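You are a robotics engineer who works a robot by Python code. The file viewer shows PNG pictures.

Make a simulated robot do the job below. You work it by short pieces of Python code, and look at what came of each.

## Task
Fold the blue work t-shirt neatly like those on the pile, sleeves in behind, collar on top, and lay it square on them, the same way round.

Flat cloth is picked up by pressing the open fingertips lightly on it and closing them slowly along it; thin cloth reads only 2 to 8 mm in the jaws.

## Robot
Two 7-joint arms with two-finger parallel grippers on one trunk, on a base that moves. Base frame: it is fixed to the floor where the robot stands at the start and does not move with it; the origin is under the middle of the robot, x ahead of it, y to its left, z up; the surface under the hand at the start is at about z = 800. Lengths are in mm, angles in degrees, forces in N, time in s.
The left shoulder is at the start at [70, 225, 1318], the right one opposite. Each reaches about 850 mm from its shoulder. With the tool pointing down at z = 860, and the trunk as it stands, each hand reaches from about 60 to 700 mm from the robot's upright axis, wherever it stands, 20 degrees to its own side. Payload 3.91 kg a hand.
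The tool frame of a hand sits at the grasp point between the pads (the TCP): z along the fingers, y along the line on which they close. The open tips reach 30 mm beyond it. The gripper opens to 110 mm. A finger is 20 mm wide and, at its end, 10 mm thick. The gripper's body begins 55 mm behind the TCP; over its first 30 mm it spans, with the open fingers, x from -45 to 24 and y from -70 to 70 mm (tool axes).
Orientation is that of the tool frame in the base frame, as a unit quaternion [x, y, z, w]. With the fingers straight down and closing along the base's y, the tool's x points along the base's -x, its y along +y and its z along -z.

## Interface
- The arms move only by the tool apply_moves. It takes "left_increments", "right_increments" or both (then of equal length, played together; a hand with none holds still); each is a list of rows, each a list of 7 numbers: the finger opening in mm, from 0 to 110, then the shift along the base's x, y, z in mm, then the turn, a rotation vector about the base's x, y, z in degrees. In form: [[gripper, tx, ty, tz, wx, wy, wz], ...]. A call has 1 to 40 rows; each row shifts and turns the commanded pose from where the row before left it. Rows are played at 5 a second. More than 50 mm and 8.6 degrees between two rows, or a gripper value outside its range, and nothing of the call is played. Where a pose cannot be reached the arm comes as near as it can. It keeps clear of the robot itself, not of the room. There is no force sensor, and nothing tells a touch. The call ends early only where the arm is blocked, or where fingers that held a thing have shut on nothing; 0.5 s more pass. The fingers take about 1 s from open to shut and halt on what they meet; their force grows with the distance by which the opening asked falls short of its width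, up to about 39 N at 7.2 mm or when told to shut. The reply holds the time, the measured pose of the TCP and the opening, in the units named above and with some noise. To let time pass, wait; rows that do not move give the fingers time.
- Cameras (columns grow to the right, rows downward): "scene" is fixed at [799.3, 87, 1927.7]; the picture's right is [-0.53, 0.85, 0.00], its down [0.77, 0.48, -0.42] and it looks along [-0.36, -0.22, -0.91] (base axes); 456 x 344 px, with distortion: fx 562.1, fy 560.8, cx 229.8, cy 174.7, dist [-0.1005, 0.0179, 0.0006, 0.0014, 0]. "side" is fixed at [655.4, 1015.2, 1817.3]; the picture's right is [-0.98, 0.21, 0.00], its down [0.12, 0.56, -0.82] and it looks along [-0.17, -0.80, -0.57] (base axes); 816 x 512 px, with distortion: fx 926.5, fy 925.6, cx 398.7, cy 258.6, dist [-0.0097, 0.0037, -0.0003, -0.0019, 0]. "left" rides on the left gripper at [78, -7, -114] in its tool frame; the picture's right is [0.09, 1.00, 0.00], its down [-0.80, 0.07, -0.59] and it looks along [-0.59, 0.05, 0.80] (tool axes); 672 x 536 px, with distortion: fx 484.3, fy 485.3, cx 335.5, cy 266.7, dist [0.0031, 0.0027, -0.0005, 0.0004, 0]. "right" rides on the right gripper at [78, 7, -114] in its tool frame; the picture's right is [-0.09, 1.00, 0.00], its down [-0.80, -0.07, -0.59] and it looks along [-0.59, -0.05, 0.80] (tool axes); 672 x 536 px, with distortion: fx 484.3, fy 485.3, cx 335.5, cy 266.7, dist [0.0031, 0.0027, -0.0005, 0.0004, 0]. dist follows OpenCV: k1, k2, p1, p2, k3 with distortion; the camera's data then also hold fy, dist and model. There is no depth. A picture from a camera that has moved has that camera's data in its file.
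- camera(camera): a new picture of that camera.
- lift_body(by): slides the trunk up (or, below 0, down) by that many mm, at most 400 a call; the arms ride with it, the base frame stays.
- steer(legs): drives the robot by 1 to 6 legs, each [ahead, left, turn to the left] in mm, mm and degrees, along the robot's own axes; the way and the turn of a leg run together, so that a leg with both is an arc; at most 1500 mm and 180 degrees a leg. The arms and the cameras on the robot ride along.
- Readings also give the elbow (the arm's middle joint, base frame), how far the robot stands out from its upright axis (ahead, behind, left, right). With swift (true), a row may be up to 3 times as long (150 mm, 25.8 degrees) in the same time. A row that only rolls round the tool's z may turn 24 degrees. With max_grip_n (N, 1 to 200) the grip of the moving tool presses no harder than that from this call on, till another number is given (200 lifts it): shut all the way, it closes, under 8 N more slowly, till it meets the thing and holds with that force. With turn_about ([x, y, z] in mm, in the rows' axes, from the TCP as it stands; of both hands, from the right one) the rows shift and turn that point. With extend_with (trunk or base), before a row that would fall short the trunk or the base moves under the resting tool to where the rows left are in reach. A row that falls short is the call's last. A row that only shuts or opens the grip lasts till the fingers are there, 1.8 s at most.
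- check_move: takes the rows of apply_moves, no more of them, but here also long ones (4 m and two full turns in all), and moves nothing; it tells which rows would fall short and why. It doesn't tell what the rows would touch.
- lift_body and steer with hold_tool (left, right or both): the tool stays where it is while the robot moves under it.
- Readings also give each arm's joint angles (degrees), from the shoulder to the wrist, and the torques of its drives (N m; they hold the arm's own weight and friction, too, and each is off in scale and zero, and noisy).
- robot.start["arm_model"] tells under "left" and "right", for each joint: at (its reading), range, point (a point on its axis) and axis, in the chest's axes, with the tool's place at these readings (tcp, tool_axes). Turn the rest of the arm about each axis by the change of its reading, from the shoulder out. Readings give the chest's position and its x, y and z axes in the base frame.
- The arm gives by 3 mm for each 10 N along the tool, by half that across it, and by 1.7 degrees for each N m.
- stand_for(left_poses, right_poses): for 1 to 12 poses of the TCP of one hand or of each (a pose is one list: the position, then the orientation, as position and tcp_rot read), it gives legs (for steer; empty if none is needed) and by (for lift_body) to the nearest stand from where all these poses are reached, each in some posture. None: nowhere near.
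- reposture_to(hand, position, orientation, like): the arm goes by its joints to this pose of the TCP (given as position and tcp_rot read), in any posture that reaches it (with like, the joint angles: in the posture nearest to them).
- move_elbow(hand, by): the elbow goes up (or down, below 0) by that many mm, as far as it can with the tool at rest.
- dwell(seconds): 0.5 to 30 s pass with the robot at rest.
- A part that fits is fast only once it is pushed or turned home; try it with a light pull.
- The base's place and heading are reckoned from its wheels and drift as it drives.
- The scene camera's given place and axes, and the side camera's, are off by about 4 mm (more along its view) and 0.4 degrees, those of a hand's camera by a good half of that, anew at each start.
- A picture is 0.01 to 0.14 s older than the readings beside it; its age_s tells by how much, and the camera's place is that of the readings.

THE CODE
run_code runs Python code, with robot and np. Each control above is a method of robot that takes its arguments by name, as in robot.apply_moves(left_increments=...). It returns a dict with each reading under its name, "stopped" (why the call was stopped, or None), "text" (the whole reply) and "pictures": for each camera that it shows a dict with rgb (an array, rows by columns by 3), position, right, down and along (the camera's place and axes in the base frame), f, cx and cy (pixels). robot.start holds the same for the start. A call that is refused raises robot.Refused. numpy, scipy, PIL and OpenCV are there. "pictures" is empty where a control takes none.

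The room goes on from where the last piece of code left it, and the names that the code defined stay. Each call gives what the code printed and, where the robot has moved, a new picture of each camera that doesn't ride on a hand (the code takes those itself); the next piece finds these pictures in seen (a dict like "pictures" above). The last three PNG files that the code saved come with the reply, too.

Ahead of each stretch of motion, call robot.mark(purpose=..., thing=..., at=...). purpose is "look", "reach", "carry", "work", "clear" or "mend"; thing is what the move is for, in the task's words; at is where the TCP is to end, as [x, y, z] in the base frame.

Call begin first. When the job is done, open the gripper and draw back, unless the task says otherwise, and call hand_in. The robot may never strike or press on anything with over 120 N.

Request:
begin()

```text
The code runs in /workdir/runs/start0.
t: 0.0
left_position: [593.9, 50.5, 1011.1]
left_tcp_rot: [-0.001, 1.0, 0.001, -0.001]
left_opening: 110.0
left_joint angles: [37.2, -13.8, -8.2, 71.0, -16.7, -110.7, 30.6]
left_joint torques: [15.33, -5.96, -1.0, 7.26, -0.2, 0.01, -0.07]
left_elbow: [262.0, 151.0, 1098.0]
right_position: [401.2, -318.7, 1083.1]
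right_tcp_rot: [0.0, 1.0, 0.0, 0.0]
right_opening: 110.0
right_joint angles: [-31.9, 122.6, 25.3, 121.8, -66.0, 17.1, 141.5]
right_joint torques: [13.72, 9.61, 6.78, -1.82, 0.03, -0.03, 0.01]
right_elbow: [175.0, -473.0, 1452.0]
trunk travel left (down, up): [-813.0, 127.0]
robot x, y, heading: [1.4, 0.7, 0.3]
stands out: [640.0, 260.0, 290.0, 560.0]
chest position: [5.3, -2.2, 1317.7]
chest axes: [[1.0, 0.0, -0.004], [0.0, 1.0, 0.0016], [0.004, -0.0016, 1.0]]
at 0 s; pictures: scene, side
```

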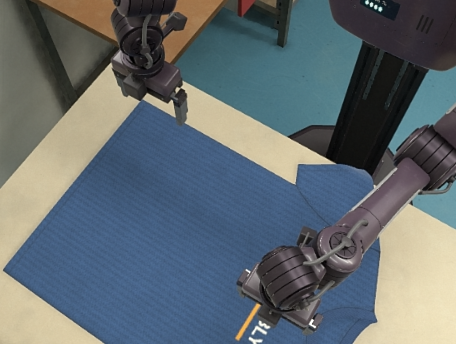

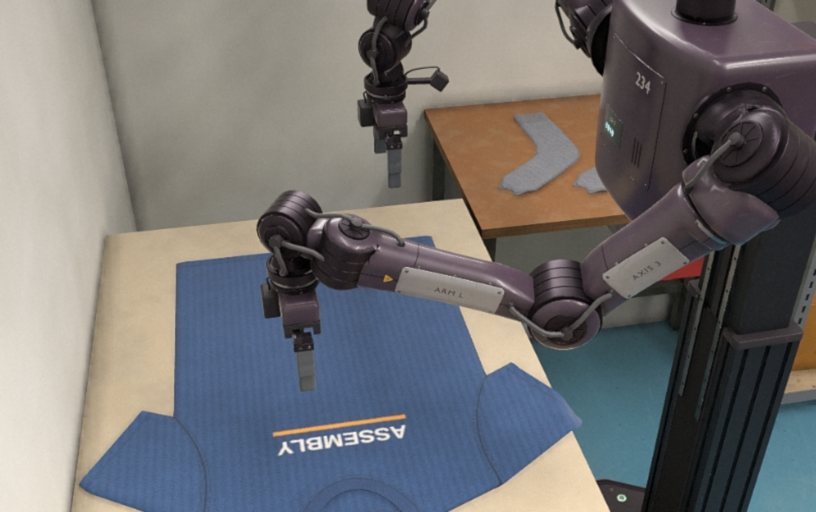

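```python
from PIL import Image
import cv2, json
print(robot.start.keys())
print(robot.start['arm_model'])
def save(p,name,s=1):
    im=Image.fromarray(p['rgb'])
    if s!=1: im=im.resize((int(im.width*s),int(im.height*s)),Image.LANCZOS)
    im.save(name)
P={}
for c in ['left','right','scene','side']:
    r=robot.camera(camera=c); P[c]=r['pictures'][c]
    print(c,{k:v for k,v in P[c].items() if k!='rgb'})
save(P['left'],'l.png',1.5);save(P['right'],'r.png',1.5);save(P['scene'],'sc.png',2.5)
```

```text
dict_keys(['stopped', 'text', 't', 'left_position', 'left_tcp_rot', 'left_opening', 'left_joint angles', 'left_joint torques', 'left_elbow', 'right_position', 'right_tcp_rot', 'right_opening', 'right_joint angles', 'right_joint torques', 'right_elbow', 'trunk travel left (down, up)', 'robot x, y, heading', 'stands out', 'chest position', 'chest axes', 'pictures', 'arm_model'])
{'left': {'at': [37.24, -13.76, -8.21, 71.04, -16.71, -110.71, 30.64], 'range': [[-66.0, 170.0], [-23.0, 147.0], [-147.0, 147.0], [2.0, 144.0], [-84.0, 84.0], [-115.0, 115.0], [-172.0, 172.0]], 'point': [[64.7, 157.2, 0.2], [64.7, 227.2, 0.1], [117.9, 205.6, -69.3], [257.3, 152.6, -218.5], [524.3, 89.8, -138.9], [584.6, 54.1, -111.9], [584.9, 54.0, -166.9]], 'axis': [[0.0, -1.0, 0.0016], [0.7936, 0.001, 0.6084], [-0.5909, 0.2392, 0.7704], [-0.2565, -0.9612, 0.1016], [-0.3103, 0.1815, 0.9332], [-0.5089, -0.8609, -0.0018], [-0.0062, 0.0016, 1.0]], 'slides': [False, False, False, False, False, False, False], 'tcp': [585.8, 53.8, -301.9], 'tool_axes': [[-1.0, -0.0009, -0.0062], [-0.0009, 1.0, -0.0016], [0.0062, -0.0016, -1.0]]}, 'right': {'at': [-31.93, 122.57, 25.3, 121.8, -66.0, 17.1, 141.49], 'range': [[-66.0, 170.0], [-23.0, 147.0], [-147.0, 147.0], [2.0, 144.0], [-84.0, 84.0], [-115.0, 115.0], [-172.0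, 172.0]], 'point': [[64.7, -152.8, 0.7], [64.7, -222.8, 0.8], [90.1, -298.6, 42.2], [168.7, -470.8, 135.3], [373.3, -300.6, 31.3], [391.1, -314.6, -40.2], [391.5, -314.7, -95.2]], 'axis': [[0.0, -1.0, 0.0016], [-0.8508, 0.0009, 0.5255], [0.2829, -0.842, 0.4594], [0.0368, 0.4882, 0.872], [0.7455, -0.5945, 0.3013], [0.6229, 0.7823, 0.0021], [0.0073, -0.0031, -1.0]], 'slides': [False, False, False, False, False, False, False], 'tcp': [392.5, -315.2, -230.2], 'tool_axes': [[-1.0, 0.0003, -0.0073], [0.0003, 1.0, -0.0031], [0.0073, -0.0031, -1.0]]}}
left {'position': array([ 516.8,   44. , 1125.8]), 'right': array([-0.088 ,  0.9961,  0.0026]), 'down': array([0.8014, 0.0692, 0.594 ]), 'along': array([ 0.5916,  0.0544, -0.8044]), 'f': 484.3, 'cx': 335.5, 'cy': 266.7, 'fy': 485.3, 'dist': array([ 0.0031,  0.0027, -0.0005,  0.0004,  0.    ]), 'model': 'radial', 'age_s': 0.024}
right {'position': array([ 324. , -311.7, 1198.2]), 'right': array([0.0892, 0.996 , 0.001 ]), 'down': array([ 0.8007, -0.0723,  0.5947]), 'along': array([ 0.5924, -0.0523, -0.8039]), 'f': 484.3, 'cx': 335.5, 'cy': 266.7, 'fy': 485.3, 'dist': array([ 0.0031,  0.0027, -0.0005,  0.0004,  0.    ]), 'model': 'radial', 'age_s': 0.049}
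scene {'position': array([ 799.3,   87. , 1927.7]), 'right': array([-0.5252,  0.851 ,  0.    ]), 'down': array([ 0.7725,  0.4768, -0.4195]), 'along': array([-0.3569, -0.2203, -0.9078]), 'f': 562.1, 'cx': 229.8, 'cy': 174.7, 'fy': 560.8, 'dist': array([-0.1005,  0.0179,  0.0006,  0.0014,  0.    ]), 'model': 'radial', 'age_s': 0.053}
side {'position': array([ 655.4, 1015.2, 1817.3]), 'right': array([-0.9783,  0.2073,  0.    ]), 'down': array([ 0.1191,  0.5618, -0.8187]), 'along': array([-0.1697, -0.8009, -0.5743]), 'f': 926.5, 'cx': 398.7, 'cy': 258.6, 'fy': 925.6, 'dist': array([-0.0097,  0.0037, -0.0003, -0.0019,  0.    ]), 'model': 'radial', 'age_s': 0.024}
at 0 s; pictures: l.png, r.png, sc.png
```

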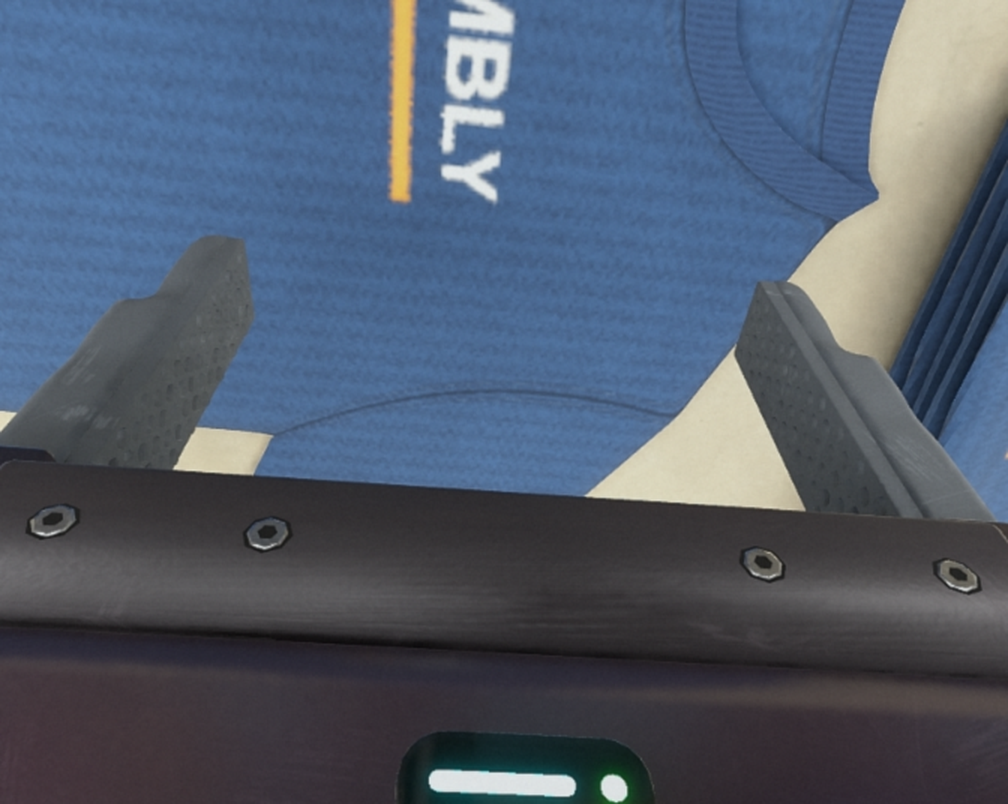

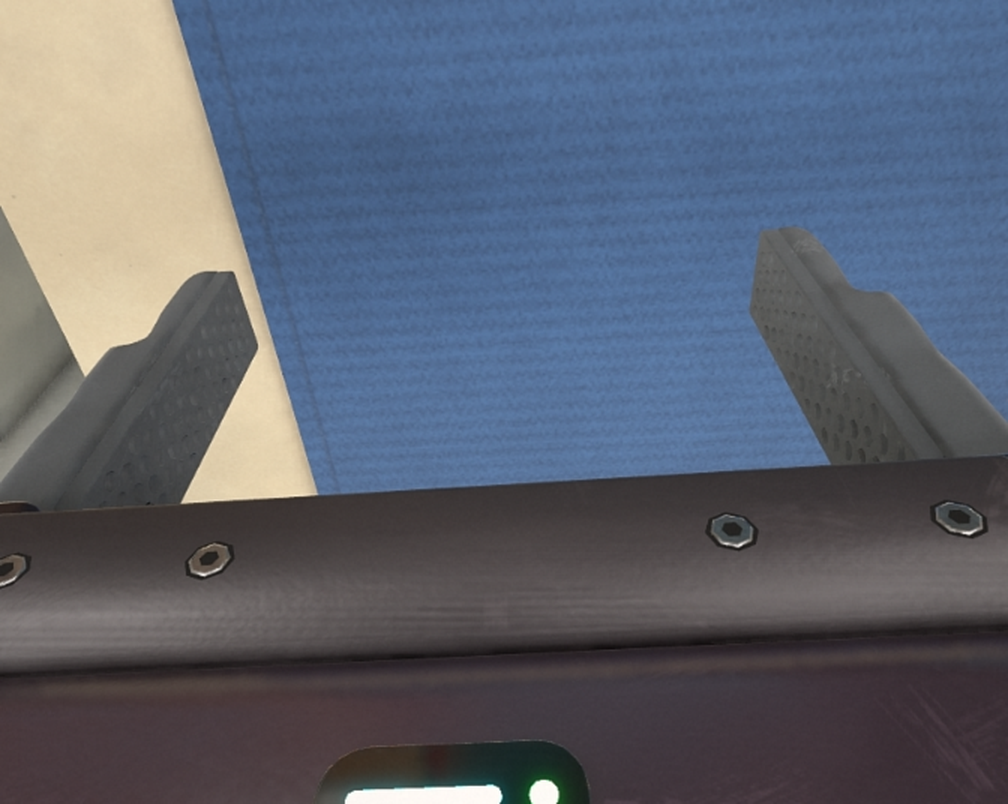

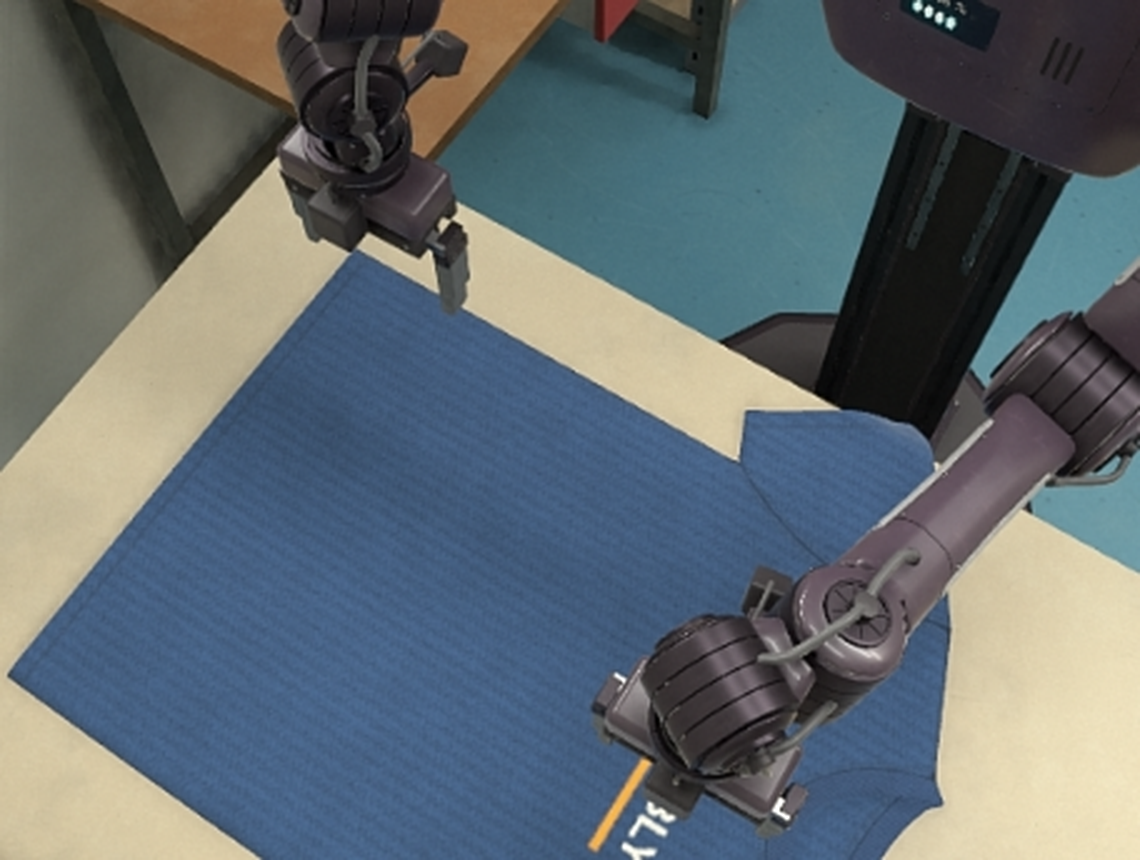

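```python
def proj(p,X):
    X=np.asarray(X,float); d=X-p['position']
    z=d@p['along']; x=d@p['right']/z; y=d@p['down']/z
    k1,k2,p1,p2,k3=p['dist']; r2=x*x+y*y
    g=1+k1*r2+k2*r2**2+k3*r2**3
    xd=x*g+2*p1*x*y+p2*(r2+2*x*x); yd=y*g+p1*(r2+2*y*y)+2*p2*x*y
    u=p['f']*xd+p['cx']; v=p['fy']*yd+p['cy']
    bad=(z<=1)|(r2>2.0)
    return np.where(bad,-1e4,u),np.where(bad,-1e4,v)
def ray(p,u,v):
    K=np.array([[p['f'],0,p['cx']],[0,p['fy'],p['cy']],[0,0,1]])
    x,y=cv2.undistortPoints(np.array([[[u,v]]],float),K,np.array(p['dist'],float))[0,0]
    return p['along']+x*p['right']+y*p['down']
def bp(p,u,v,z=800):
    d=ray(p,u,v); return p['position']+d*(z-p['position'][2])/d[2]
def ortho(p,z=800,xr=(100,1100),yr=(-650,750),s=1.0,grid=True):
    # image: up=+x, left=+y
    xs=np.arange(xr[1],xr[0],-1/s); ys=np.arange(yr[1],yr[0],-1/s)
    XX,YY=np.meshgrid(xs,ys,indexing='ij')
    u,v=proj(p,np.stack([XX,YY,np.full_like(XX,z)],-1))
    im=cv2.remap(p['rgb'],u.astype(np.float32),v.astype(np.float32),cv2.INTER_CUBIC)
    if grid:
        ov=im.copy()
        for x in range(int(np.ceil(xr[0]/100)*100),xr[1]+1,100):
            r=int((xr[1]-x)*s); cv2.line(ov,(0,r),(im.shape[1],r),(255,255,0),1); cv2.putText(im,str(x),(2,r-2),0,0.45,(255,0,0),1);cv2.putText(ov,str(x),(2,r-2),0,0.45,(255,0,0),1)
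        for y in range(int(np.ceil(yr[0]/100)*100),yr[1]+1,100):
            c=int((yr[1]-y)*s); cv2.line(ov,(c,0),(c,im.shape[0]),(255,255,0),1); cv2.putText(im,str(y),(c+2,12),0,0.45,(255,0,0),1);cv2.putText(ov,str(y),(c+2,12),0,0.45,(255,0,0),1)
        im=cv2.addWeighted(im,0.7,ov,0.3,0)
    return im
for c in ['scene','side','left']:
    Image.fromarray(ortho(P[c])).save(f'o_{c}.png')
```

```text
at 0 s; pictures: o_scene.png, o_side.png, o_left.png
```

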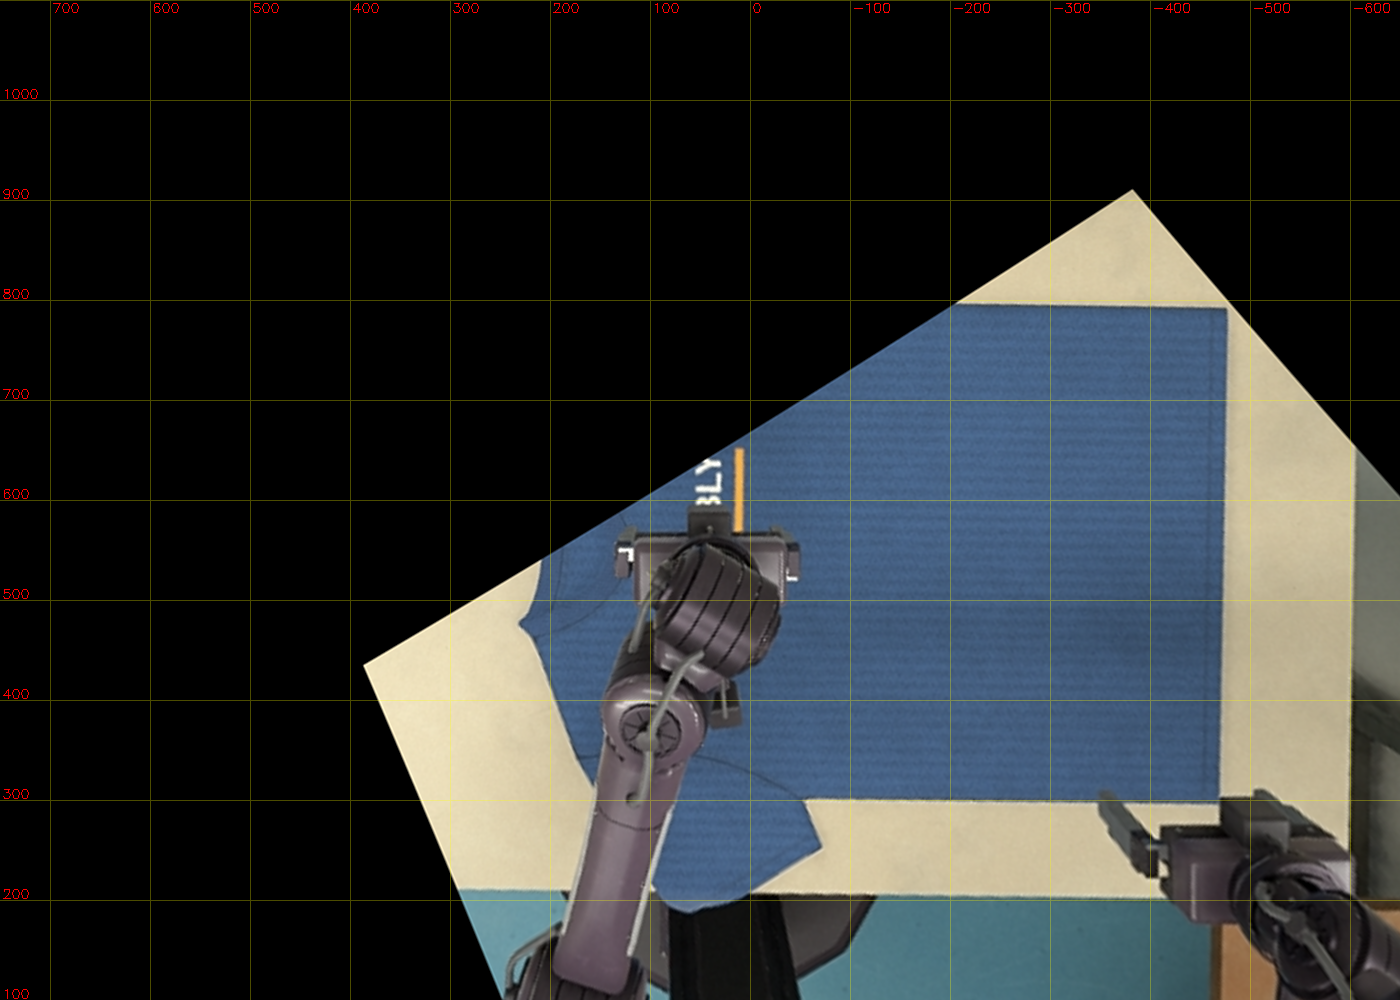

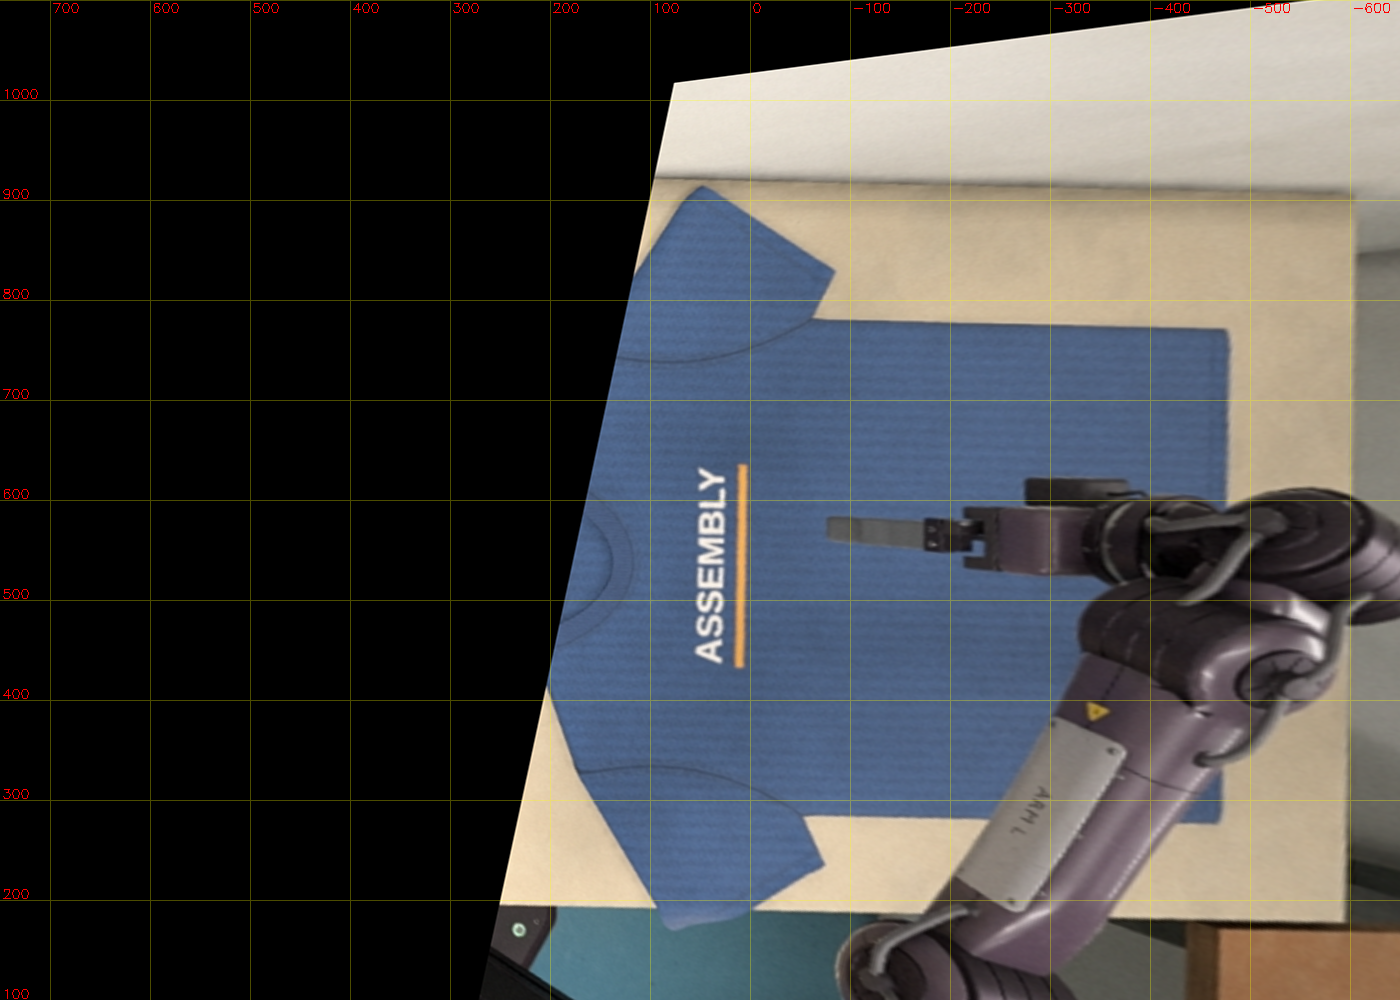

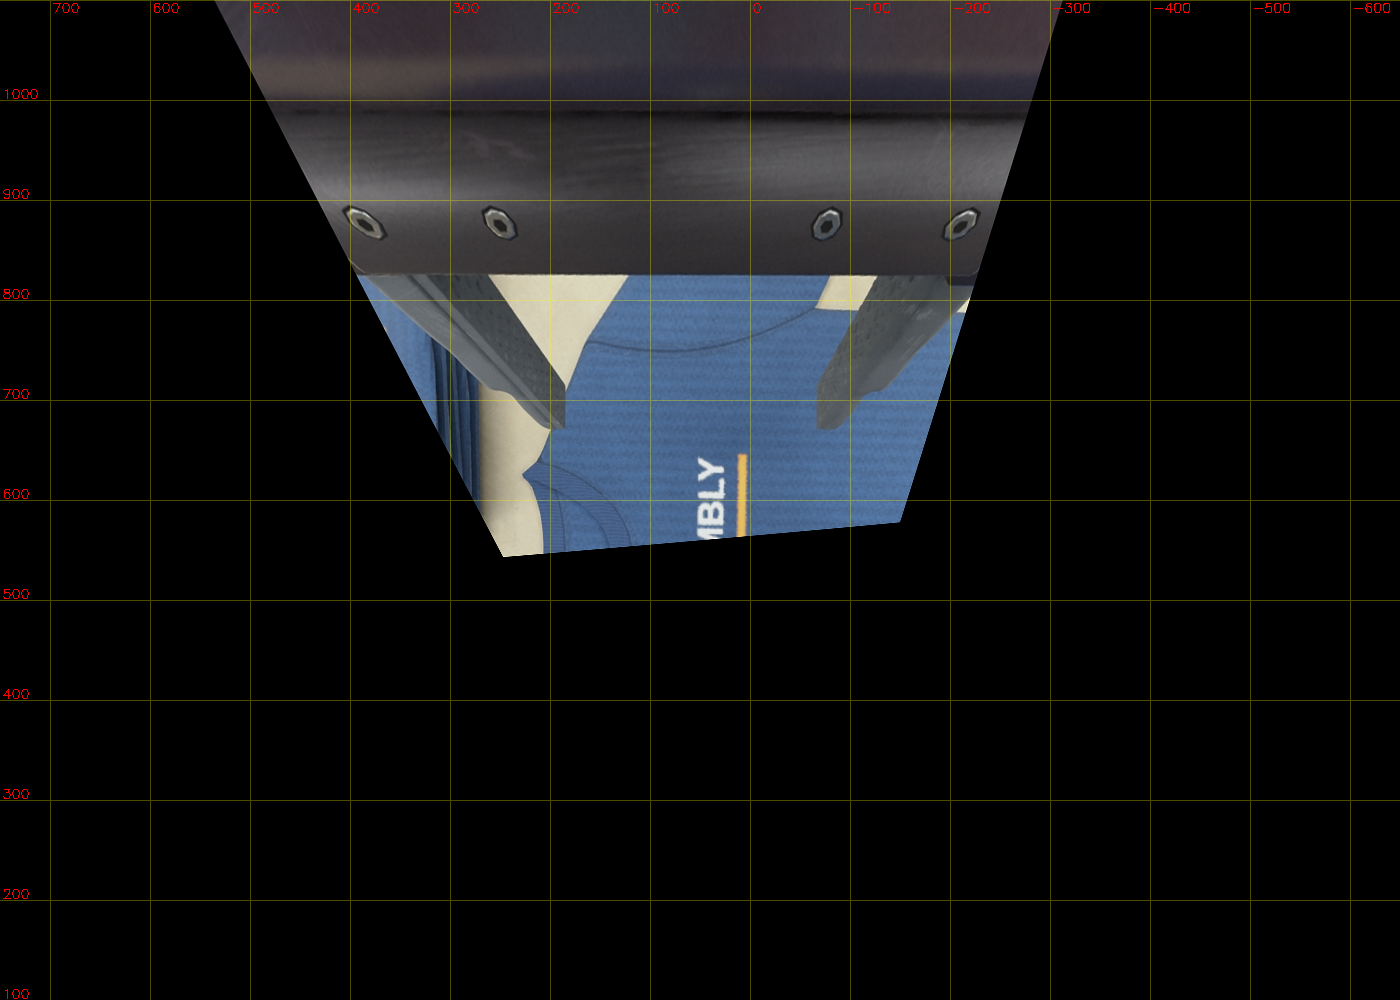

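```python
from scipy.spatial.transform import Rotation as R, Slerp
S=dict(robot.start)
def upd(r):
    for k,v in r.items():
        if k not in('pictures','text'): S[k]=v
    return r
def show(r):
    print('stopped:',r['stopped'])
    for k in ['t','left_position','left_tcp_rot','left_opening','left_joint angles','left_elbow','right_position','right_tcp_rot','right_opening','right_joint angles','right_elbow','robot x, y, heading','chest position']:
        if k in r: print(' ',k,np.round(r[k],3).tolist())
DOWN=R.from_quat([0,1,0,0])
def ori(yaw=0,pitch=0,roll=0):
    # yaw about z after tilts about base y (pitch) and x (roll)
    return R.from_euler('z',yaw,degrees=True)*R.from_euler('y',pitch,degrees=True)*R.from_euler('x',roll,degrees=True)*DOWN
CMD={h:dict(p=np.array(S[h+'_position'],float),r=R.from_quat(S[h+'_tcp_rot']),g=110.) for h in('left','right')}
def rows_from(h,poses):
    p,r=CMD[h]['p'],CMD[h]['r']; out=[]
    for (pp,rr,g) in poses:
        pp=np.array(pp,float)
        out.append([float(g)]+[float(a) for a in pp-p]+[float(a) for a in (rr*r.inv()).as_rotvec(degrees=True)]); p,r=pp,rr
    return out
def ease(t): return 0.35*t+0.65*(3*t*t-2*t**3)
def line(a,b,n,e=True):
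    sl=Slerp([0,1],R.concatenate([a[1],b[1]])); out=[]
    for i in range(1,n+1):
        t=i/n; t=ease(t) if e else t; t=min(t,1)
        out.append((np.array(a[0],float)*(1-t)+np.array(b[0],float)*t,sl(t),a[2]*(1-t)+b[2]*t))
    return out
def cur(h): return (CMD[h]['p'].copy(),CMD[h]['r'],CMD[h]['g'])
def chk(L=None,Rr=None):
    kw={}
    if L: kw['left_increments']=rows_from('left',L)
    if Rr: kw['right_increments']=rows_from('right',Rr)
    r=robot.check_move(**kw); return r['text']
def go(L=None,Rr=None,**kw):
    if L: kw['left_increments']=rows_from('left',L)
    if Rr: kw['right_increments']=rows_from('right',Rr)
    r=upd(robot.apply_moves(**kw))
    for h,ps in(('left',L),('right',Rr)):
        if ps: CMD[h]=dict(p=np.array(ps[-1][0],float),r=ps[-1][1],g=float(ps[-1][2]))
    if r['stopped']: print('STOPPED',r['text'])
    return r
L=line(cur('left'),([470,400,1150],ori(0),110),11)
print(chk(L))
```

```text
left hand would fall short: row 3, 4, 5, 6, 7, 8, 9, 10, 11 (row 3: joint 6 at its end (1 is at the shoulder); short by 33.0 mm and 0.0 degrees; another posture of the arm reaches the last pose; with extend_with the robot looks for a place from which the rows are in reach)
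at 0 s; pictures: scene, side
```

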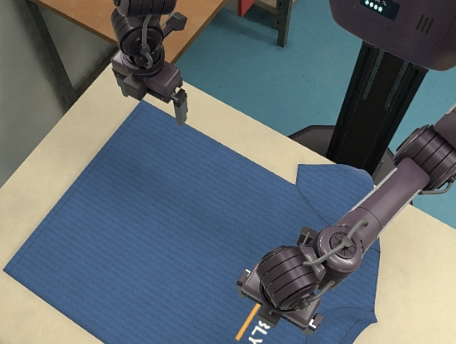

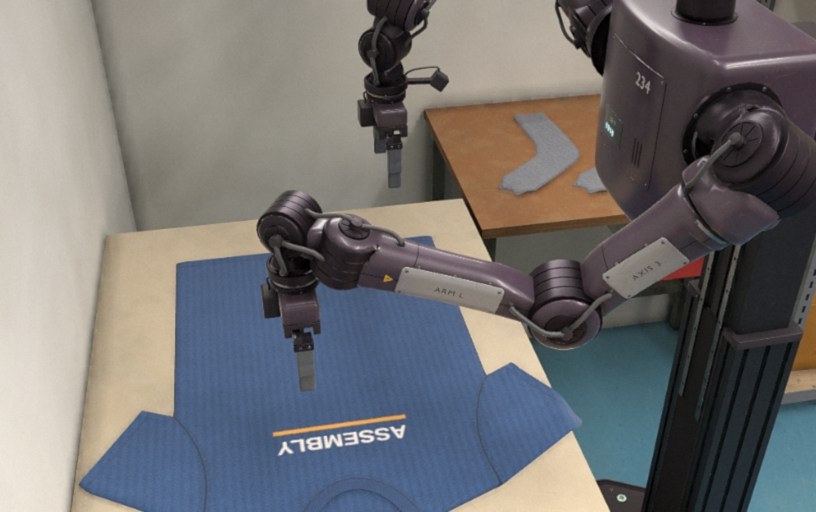

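```python
AM=robot.start['arm_model']
def fk(h,q,chest=None,axes=None,full=False):
    m=AM[h]; T=np.eye(4); pts=[]; axs=[]
    for i in range(7):
        a=np.array(m['axis'][i],float); a/=np.linalg.norm(a); p=np.array(m['point'][i],float)
        pts.append(T[:3,:3]@p+T[:3,3]); axs.append(T[:3,:3]@a)
        Rm=R.from_rotvec(a*np.radians(q[i]-m['at'][i])).as_matrix()
        Ti=np.eye(4); Ti[:3,:3]=Rm; Ti[:3,3]=p-Rm@p; T=T@Ti
    pos=T[:3,:3]@np.array(m['tcp'])+T[:3,3]; Rt=T[:3,:3]@np.array(m['tool_axes']).T
    c=np.array(S['chest position'] if chest is None else chest); A=np.array(S['chest axes'] if axes is None else axes).T
    if full: return c+A@pos,A@Rt,[c+A@p for p in pts],[A@a for a in axs]
    return c+A@pos,A@Rt
for h in('left','right'):
    print(fk(h,S[h+'_joint angles'],full=True)[:3])
from scipy.optimize import least_squares
def ik(h,p,r,q0,chest=None,axes=None,w=0.02):
    rg=np.array(AM[h]['range']); Rm=r.as_matrix(); q0=np.clip(np.array(q0,float),rg[:,0]+1.01,rg[:,1]-1.01)
    def f(q):
        a,b=fk(h,q,chest,axes)
        return np.r_[a-p,R.from_matrix(b@Rm.T).as_rotvec(degrees=True)*4,w*(q-q0)]
    s=least_squares(f,q0,bounds=(rg[:,0]+1,rg[:,1]-1),max_nfev=60)
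    return s.x,np.linalg.norm(s.fun[:6])
import time
for tgt,o in [([470,400,1150],ori(0)),([520,400,1100],ori(0,-10)),([500,400,1120],ori(0,-15)),([480,400,1100],ori(0,-15)),([500,380,1080],ori(0,-10)),([450,400,1100],ori(0,-20))]:
    L=line(cur('left'),(tgt,o,110),11)
    print(tgt,o.apply([0,0,1]).round(2),chk(L))
```

```text
(array([ 589.5824956 ,   51.70935754, 1013.03459748]), array([[-1.00002721e+00, -1.34945875e-05,  9.07871435e-04],
       [ 2.26473255e-06,  1.00000277e+00, -6.22104652e-04],
       [-9.09309389e-04, -6.16524683e-04, -1.00002917e+00]]), [array([  70.0008 ,  154.99968, 1317.89272]), array([  70.00040838,  224.99984   , 1317.90471996]), array([ 122.86508976,  203.44981805, 1248.23239695]), array([ 261.54224407,  150.54998556, 1098.32215565]), array([ 528.94849839,   87.56437968, 1176.40667126]), array([ 589.38798822,   51.82360577, 1203.04025308]), array([ 589.39691904,   51.77739812, 1148.03885373])])
(array([ 397.02632171, -317.04444629, 1085.63776558]), array([[-1.00002736e+00,  1.86219767e-04,  3.82406376e-03],
       [ 2.07815396e-04,  1.00000422e+00, -1.94346862e-03],
       [-3.82351905e-03, -1.94490005e-03, -1.00003153e+00]]), [array([  70.0028 , -155.00112, 1317.89672]), array([  70.00320628, -225.00128   , 1317.88471998]), array([  95.56823222, -300.84213214, 1359.10893781]), array([ 174.53986579, -473.12809069, 1451.73695049]), array([ 378.73143306, -302.75162641, 1347.22205625]), array([ 396.28676074, -316.66418829, 1275.6438142 ]), array([ 396.49556468, -316.70057944, 1220.64216674])])
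[470, 400, 1150] [ 0.  0. -1.] left hand would fall short: row 3, 4, 5, 6, 7, 8, 9, 10, 11 (row 3: joint 6 at its end (1 is at the shoulder); short by 33.0 mm and 0.0 degrees; another posture of the arm reaches the last pose; with extend_with the robot looks for a place from which the rows are in reach)
[520, 400, 1100] [ 0.17  0.   -0.98] left hand would fall short: row 4, 5, 6, 7, 8, 9, 10 (row 4: joint 6 at its end (1 is at the shoulder); short by 20.0 mm and 0.0 degrees; another posture of the arm reaches the last pose; with extend_with the robot looks for a place from which the rows are in reach)
[500, 400, 1120] [ 0.26  0.   -0.97] left hand would fall short: row 4, 5, 6, 7, 8, 9, 10 (row 4: joint 6 at its end (1 is at the shoulder); short by 31.0 mm and 1.0 degrees; another posture of the arm reaches the last pose; with extend_with the robot looks for a place from which the rows are in reach)
[480, 400, 1100] [ 0.26  0.   -0.97] left hand would fall short: row 4, 5, 6, 7, 8, 9, 10 (row 4: joint 6 at its end (1 is at the shoulder); short by 20.0 mm and 0.0 degrees; another posture of the arm reaches the last pose; with extend_with the robot looks for a place from which the rows are in reach)
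[500, 380, 1080] [ 0.17  0.   -0.98] left hand would fall short: row 4, 5, 6, 7, 8, 9, 10 (row 4: joint 6 at its end (1 is at the shoulder); short by 17.0 mm and 0.0 degrees; another posture of the arm reaches the last pose; with extend_with the robot looks for a place from which the rows are in reach)
[450, 400, 1100] [ 0.34  0.   -0.94] left hand would fall short: row 4, 5, 6, 7, 8, 11 (row 4: joint 6 at its end (1 is at the shoulder); short by 11.0 mm and 0.0 degrees; another posture of the arm reaches the last pose; with extend_with the robot looks for a place from which the rows are in reach)
at 0 s; pictures: scene, side
```

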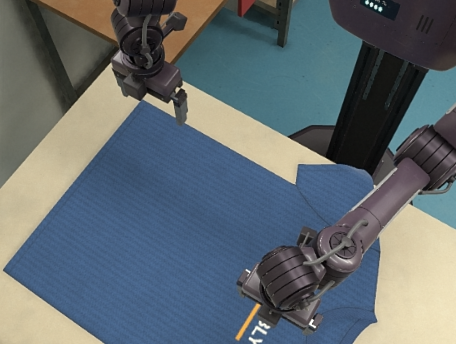

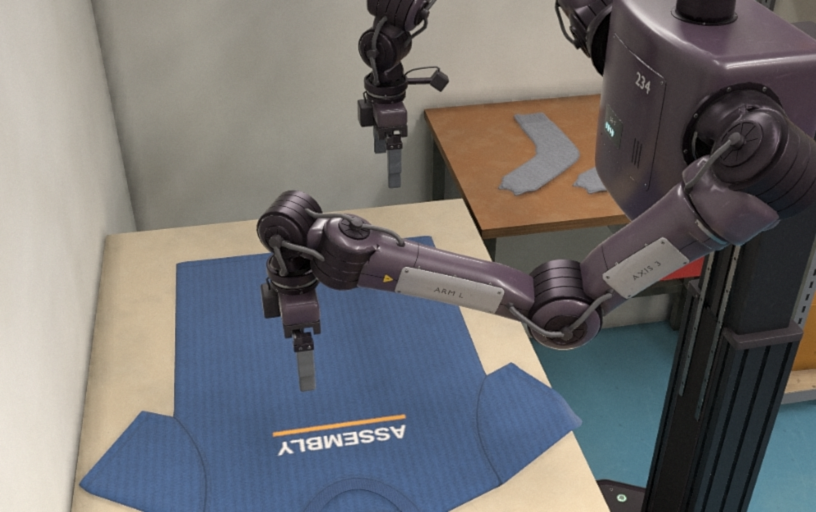

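```python
rng=np.random.default_rng(0)
def sols(h,p,r,n=40,chest=None):
    rg=np.array(AM[h]['range']); out=[]
    for i in range(n):
        q0=rg[:,0]+rng.random(7)*(rg[:,1]-rg[:,0])
        q,e=ik(h,np.array(p,float),r,q0,chest,w=0.001)
        if e<1:
            m=np.min(np.minimum(q-rg[:,0],rg[:,1]-q)); el=fk(h,q,chest,full=True)[2][3]
            out.append((m,q,el))
    return out
for tgt,o in [([470,400,1130],ori(0)),([415,170,830],ori(90)),([415,170,1100],ori(90))]:
    print(tgt)
    for m,q,el in sorted(sols('left',tgt,o,30),key=lambda a:a[2][2]): print('  ',round(m),q.round(),el.round())
```

```text
[470, 400, 1130]
   1 [-46. 119.  45.  95. -83.  19. 117.] [ 193.  481. 1417.]
   1 [ 134.   61. -135.   95.  -83.   19.  117.] [ 193.  481. 1417.]
   1 [ 111.  -20.  103.   95.   83.   19. -165.] [ 341.  142. 1417.]
   3 [ 140.   58. -144.   96.  -78.   23.  119.] [ 192.  473. 1437.]
   7 [-40. 122.  35.  96. -77.  23. 119.] [ 192.  472. 1438.]
   4 [ 116.  -19.  109.   97.   77.   23. -166.] [ 334.  147. 1439.]
   9 [-38. 124.  31.  97. -75.  25. 120.] [ 191.  468. 1448.]
   1 [ 125.  -16.  120.   99.   66.   30. -171.] [ 317.  161. 1477.]
   1 [ 125.  -16.  120.   99.   66.   30. -171.] [ 317.  161. 1477.]
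   1 [ 125.  -16.  120.   99.   66.   30. -171.] [ 317.  161. 1477.]
   13 [-30. 134.  15. 100. -60.  32. 126.] [ 192.  439. 1491.]
   8 [-28. 139.   8. 101. -52.  36. 130.] [ 193.  420. 1511.]
   3 [-26. 144.   2. 102. -44.  38. 134.] [ 196.  400. 1528.]
   1 [144.  -1. 145. 104.  28.  42. 171.] [ 262.  230. 1550.]
   1 [144.  -1. 145. 104.  28.  42. 171.] [ 262.  230. 1550.]
   1 [144.  -0. 146. 104.  27.  42. 170.] [ 259.  234. 1551.]
[415, 170, 830]
   20 [ -3.  -3.   3.  96. -46. -95. 133.] [  75.  208. 1018.]
   20 [ -1.   4. -21.  96.  48. -95.  63.] [  82.  240. 1018.]
   19 [ -2.  -4.   3.  96. -49. -95. 135.] [  77.  206. 1018.]
   20 [ -1.   4. -22.  96.  50. -95.  62.] [  84.  241. 1018.]
   20 [ -1.   4. -22.  95.  51. -95.  61.] [  85.  241. 1018.]
   19 [ -2.  -4.   5.  95. -54. -95. 140.] [  82.  204. 1018.]
   18 [ -1.  -5.   5.  94. -57. -95. 142.] [  84.  203. 1018.]
   18 [ -0.  -5.   6.  94. -62. -96. 145.] [  88.  200. 1019.]
   18 [  0.  -5.   7.  93. -65. -96. 147.] [  91.  199. 1019.]
   17 [  1.  -6.   7.  93. -66. -96. 149.] [  93.  198. 1019.]
   15 [  1.  -6.   8.  92. -69. -97. 151.] [  96.  196. 1020.]
   4 [  6.   6. -29.  89.  80. -98.  39.] [ 117.  247. 1022.]
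   1 [  7.   7. -30.  89.  83. -99.  37.] [ 121.  249. 1023.]
   1 [  4.  -8.  12.  89. -83. -99. 162.] [ 111.  186. 1023.]
   28 [  78.   35. -119.   95.  -55.  -12. -122.] [ 318.  384. 1257.]
   14 [  88.   30. -133.   96.  -46.   -6. -115.] [ 338.  360. 1293.]
   6 [  92.   25. -141.   97.  -40.   -3. -110.] [ 348.  340. 1314.]
[415, 170, 1100]
   1 [ 111.   45. -105.  118.  -83.   13. -109.] [ 283.  424. 1393.]
   1 [ 111.   45. -105.  118.  -83.   13. -109.] [ 283.  424. 1393.]
   12 [ 124.   41. -121.  119.  -72.   18. -106.] [ 273.  410. 1440.]
   15 [ 126.   40. -124.  119.  -69.   19. -105.] [ 270.  406. 1451.]
   16 [ 132.   37. -131.  120.  -62.   22. -103.] [ 263.  393. 1476.]
   2 [ -46.  145.   46.  121.  -59.   23. -103.] [ 260.  387. 1485.]
   2 [ -45.  145.   45.  121.  -58.   23. -102.] [ 259.  384. 1489.]
   2 [ -45.  145.   44.  121.  -58.   23. -102.] [ 259.  384. 1490.]
   1 [ -44.  146.   44.  121.  -57.   24. -102.] [ 258.  381. 1493.]
   1 [ -44.  146.   44.  121.  -57.   24. -102.] [ 258.  381. 1493.]
at 0 s; pictures: none, as the robot has not moved
```

```python
def campose(h,p,r):
    sg=-1 if h=='left' else 1
    c=dict(P[h]); M=r.as_matrix()
    R0=R.from_quat(robot.start[h+'_tcp_rot']).as_matrix(); p0=np.array(robot.start[h+'_position'])
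    c['position']=np.array(p)+M@(R0.T@(P[h]['position']-p0))
    for k in('right','down','along'): c[k]=M@(R0.T@P[h][k])
    return c
for tgt,o in [([470,400,1130],ori(0)),([490,340,1130],ori(0,0,10)),([500,330,1120],ori(0,0,12)),([500,300,1120],ori(0,0,15)),([520,330,1130],ori(0,5,12))]:
    q,e=ik('left',np.array(tgt,float),o,[125,45,-125,100,-60,20,130],w=0.005)
    c=campose('left',tgt,o)
    print(tgt,q.round(),round(e,1),[bp(c,u,v,850)[:2].round().tolist() for u,v in[(0,0),(671,0),(0,310),(671,330),(335,320)]])
```

```text
[470, 400, 1130] [ 135.   60. -138.   95.  -82.   20.  118.] 0.0 [[468.0, 158.0], [426.0, 639.0], [773.0, 62.0], [740.0, 801.0], [757.0, 425.0]]
[490, 340, 1130] [ 132.   46. -136.   98.  -80.   18.  132.] 0.0 [[481.0, 165.0], [451.0, 665.0], [747.0, 87.0], [841.0, 893.0], [785.0, 415.0]]
[500, 330, 1120] [ 129.   42. -136.   97.  -79.   17.  134.] 0.0 [[488.0, 170.0], [461.0, 666.0], [741.0, 97.0], [861.0, 907.0], [788.0, 413.0]]
[500, 300, 1120] [ 128.   37. -134.   98.  -80.   18.  140.] 0.0 [[487.0, 157.0], [463.0, 669.0], [732.0, 87.0], [900.0, 946.0], [793.0, 399.0]]
[520, 330, 1130] [ 127.   35. -137.   86.  -82.   25.  128.] 0.0 [[486.0, 166.0], [458.0, 679.0], [730.0, 102.0], [837.0, 878.0], [772.0, 409.0]]
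at 0 s; pictures: none, as the robot has not moved
```

```python
tgt=[490,340,1120]; o=ori(0,0,8)
q,e=ik('left',np.array(tgt,float),o,[133,42,-138,100,-65,22,135],w=0.005); print(q.round(),e)
robot.mark(purpose='look',thing='pile of folded shirts',at=tgt)
r=upd(robot.reposture_to(hand='left',position=tgt,orientation=o.as_quat().tolist(),like=q.tolist()))
show(r)
CMD['left']=dict(p=np.array(tgt,float),r=o,g=110.)
PL=robot.camera(camera='left')['pictures']['left']
save(PL,'l.png',1.8)
Image.fromarray(ortho(PL,z=845,xr=(400,1000),yr=(100,800),s=1.5)).save('o.png')
```

```text
[ 135.   44. -144.   99.  -72.   22.  134.] 4.458999533847292e-05
stopped: None
  t 6.6
  left_position [489.9, 339.8, 1119.9]
  left_tcp_rot [0.003, 0.997, 0.071, -0.002]
  left_opening 110.0
  left_joint angles [135.1, 45.2, -142.2, 100.3, -74.2, 20.8, 133.3]
  left_elbow [237.0, 429.0, 1463.0]
  right_position [401.4, -317.6, 1083.5]
  right_tcp_rot [0.0, 1.0, 0.0, -0.001]
  right_opening 110.0
  right_joint angles [-32.0, 122.6, 25.2, 121.6, -65.9, 17.2, 141.3]
  right_elbow [175.0, -473.0, 1452.0]
  robot x, y, heading [1.4, 0.7, 0.3]
  chest position [4.9, -0.2, 1318.0]
at 7 s; pictures: scene, side, l.png, o.png
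```

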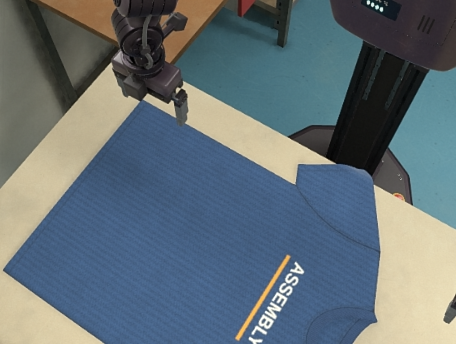

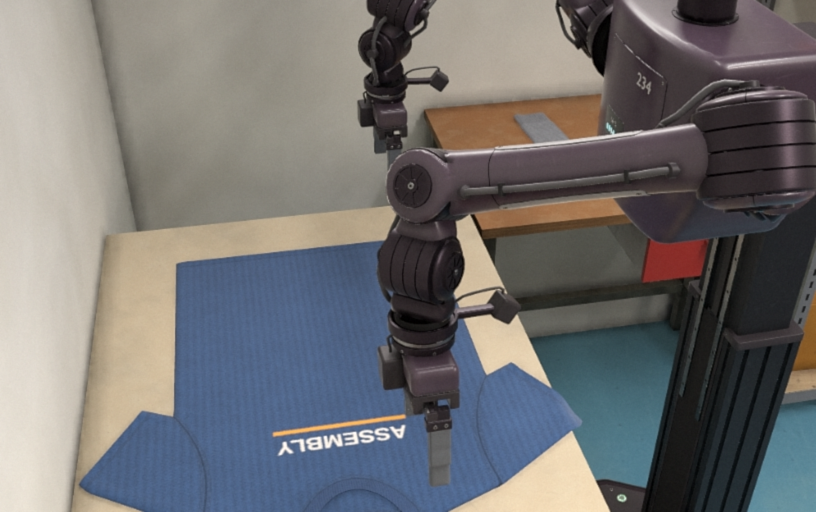

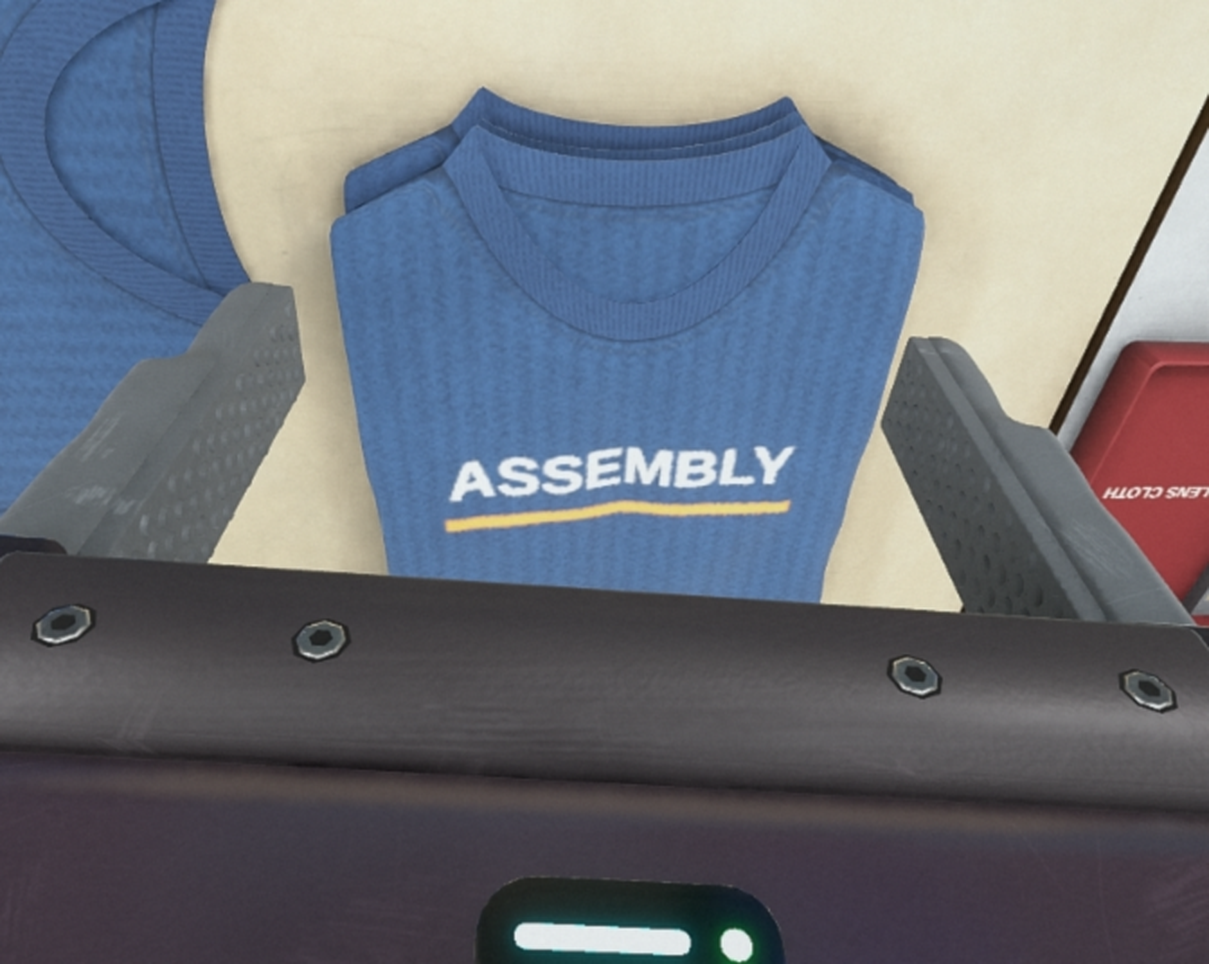

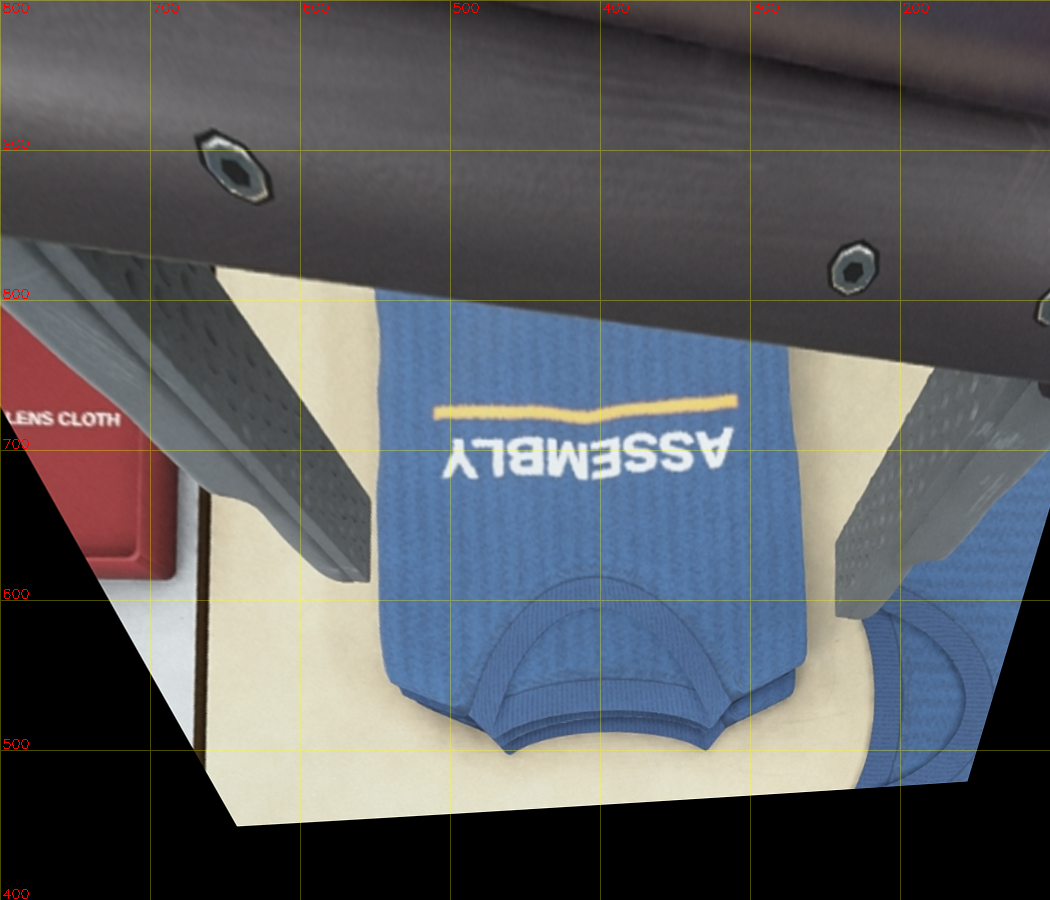

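```python
P2=dict(seen)
def tri(obs):
    A=np.zeros((3,3)); b=np.zeros(3)
    for p,u,v in obs:
        d=ray(p,u,v); d/=np.linalg.norm(d); M=np.eye(3)-np.outer(d,d); A+=M; b+=M@p['position']
    X=np.linalg.solve(A,b)
    return X.round(1),[np.round(np.array(proj(p,X))-[u,v],1).tolist() for p,u,v in obs]
save(P2['scene'],'sc.png',3); save(P['side'],'sd.png',2)
Image.fromarray(ortho(P2['scene'],xr=(150,950),yr=(-620,350),s=1.4)).save('o.png')
# collar tip seen by left camera twice
print(tri([(P['left'],879/1.5-.5,194/1.5-.5),(PL,250/1.8-.5,283/1.8-.5)]))
```

```text
(array([611.3, 217.9, 812.3]), [[0.9, -13.1], [2.1, 9.4]])
at 7 s; pictures: sc.png, sd.png, o.png
```

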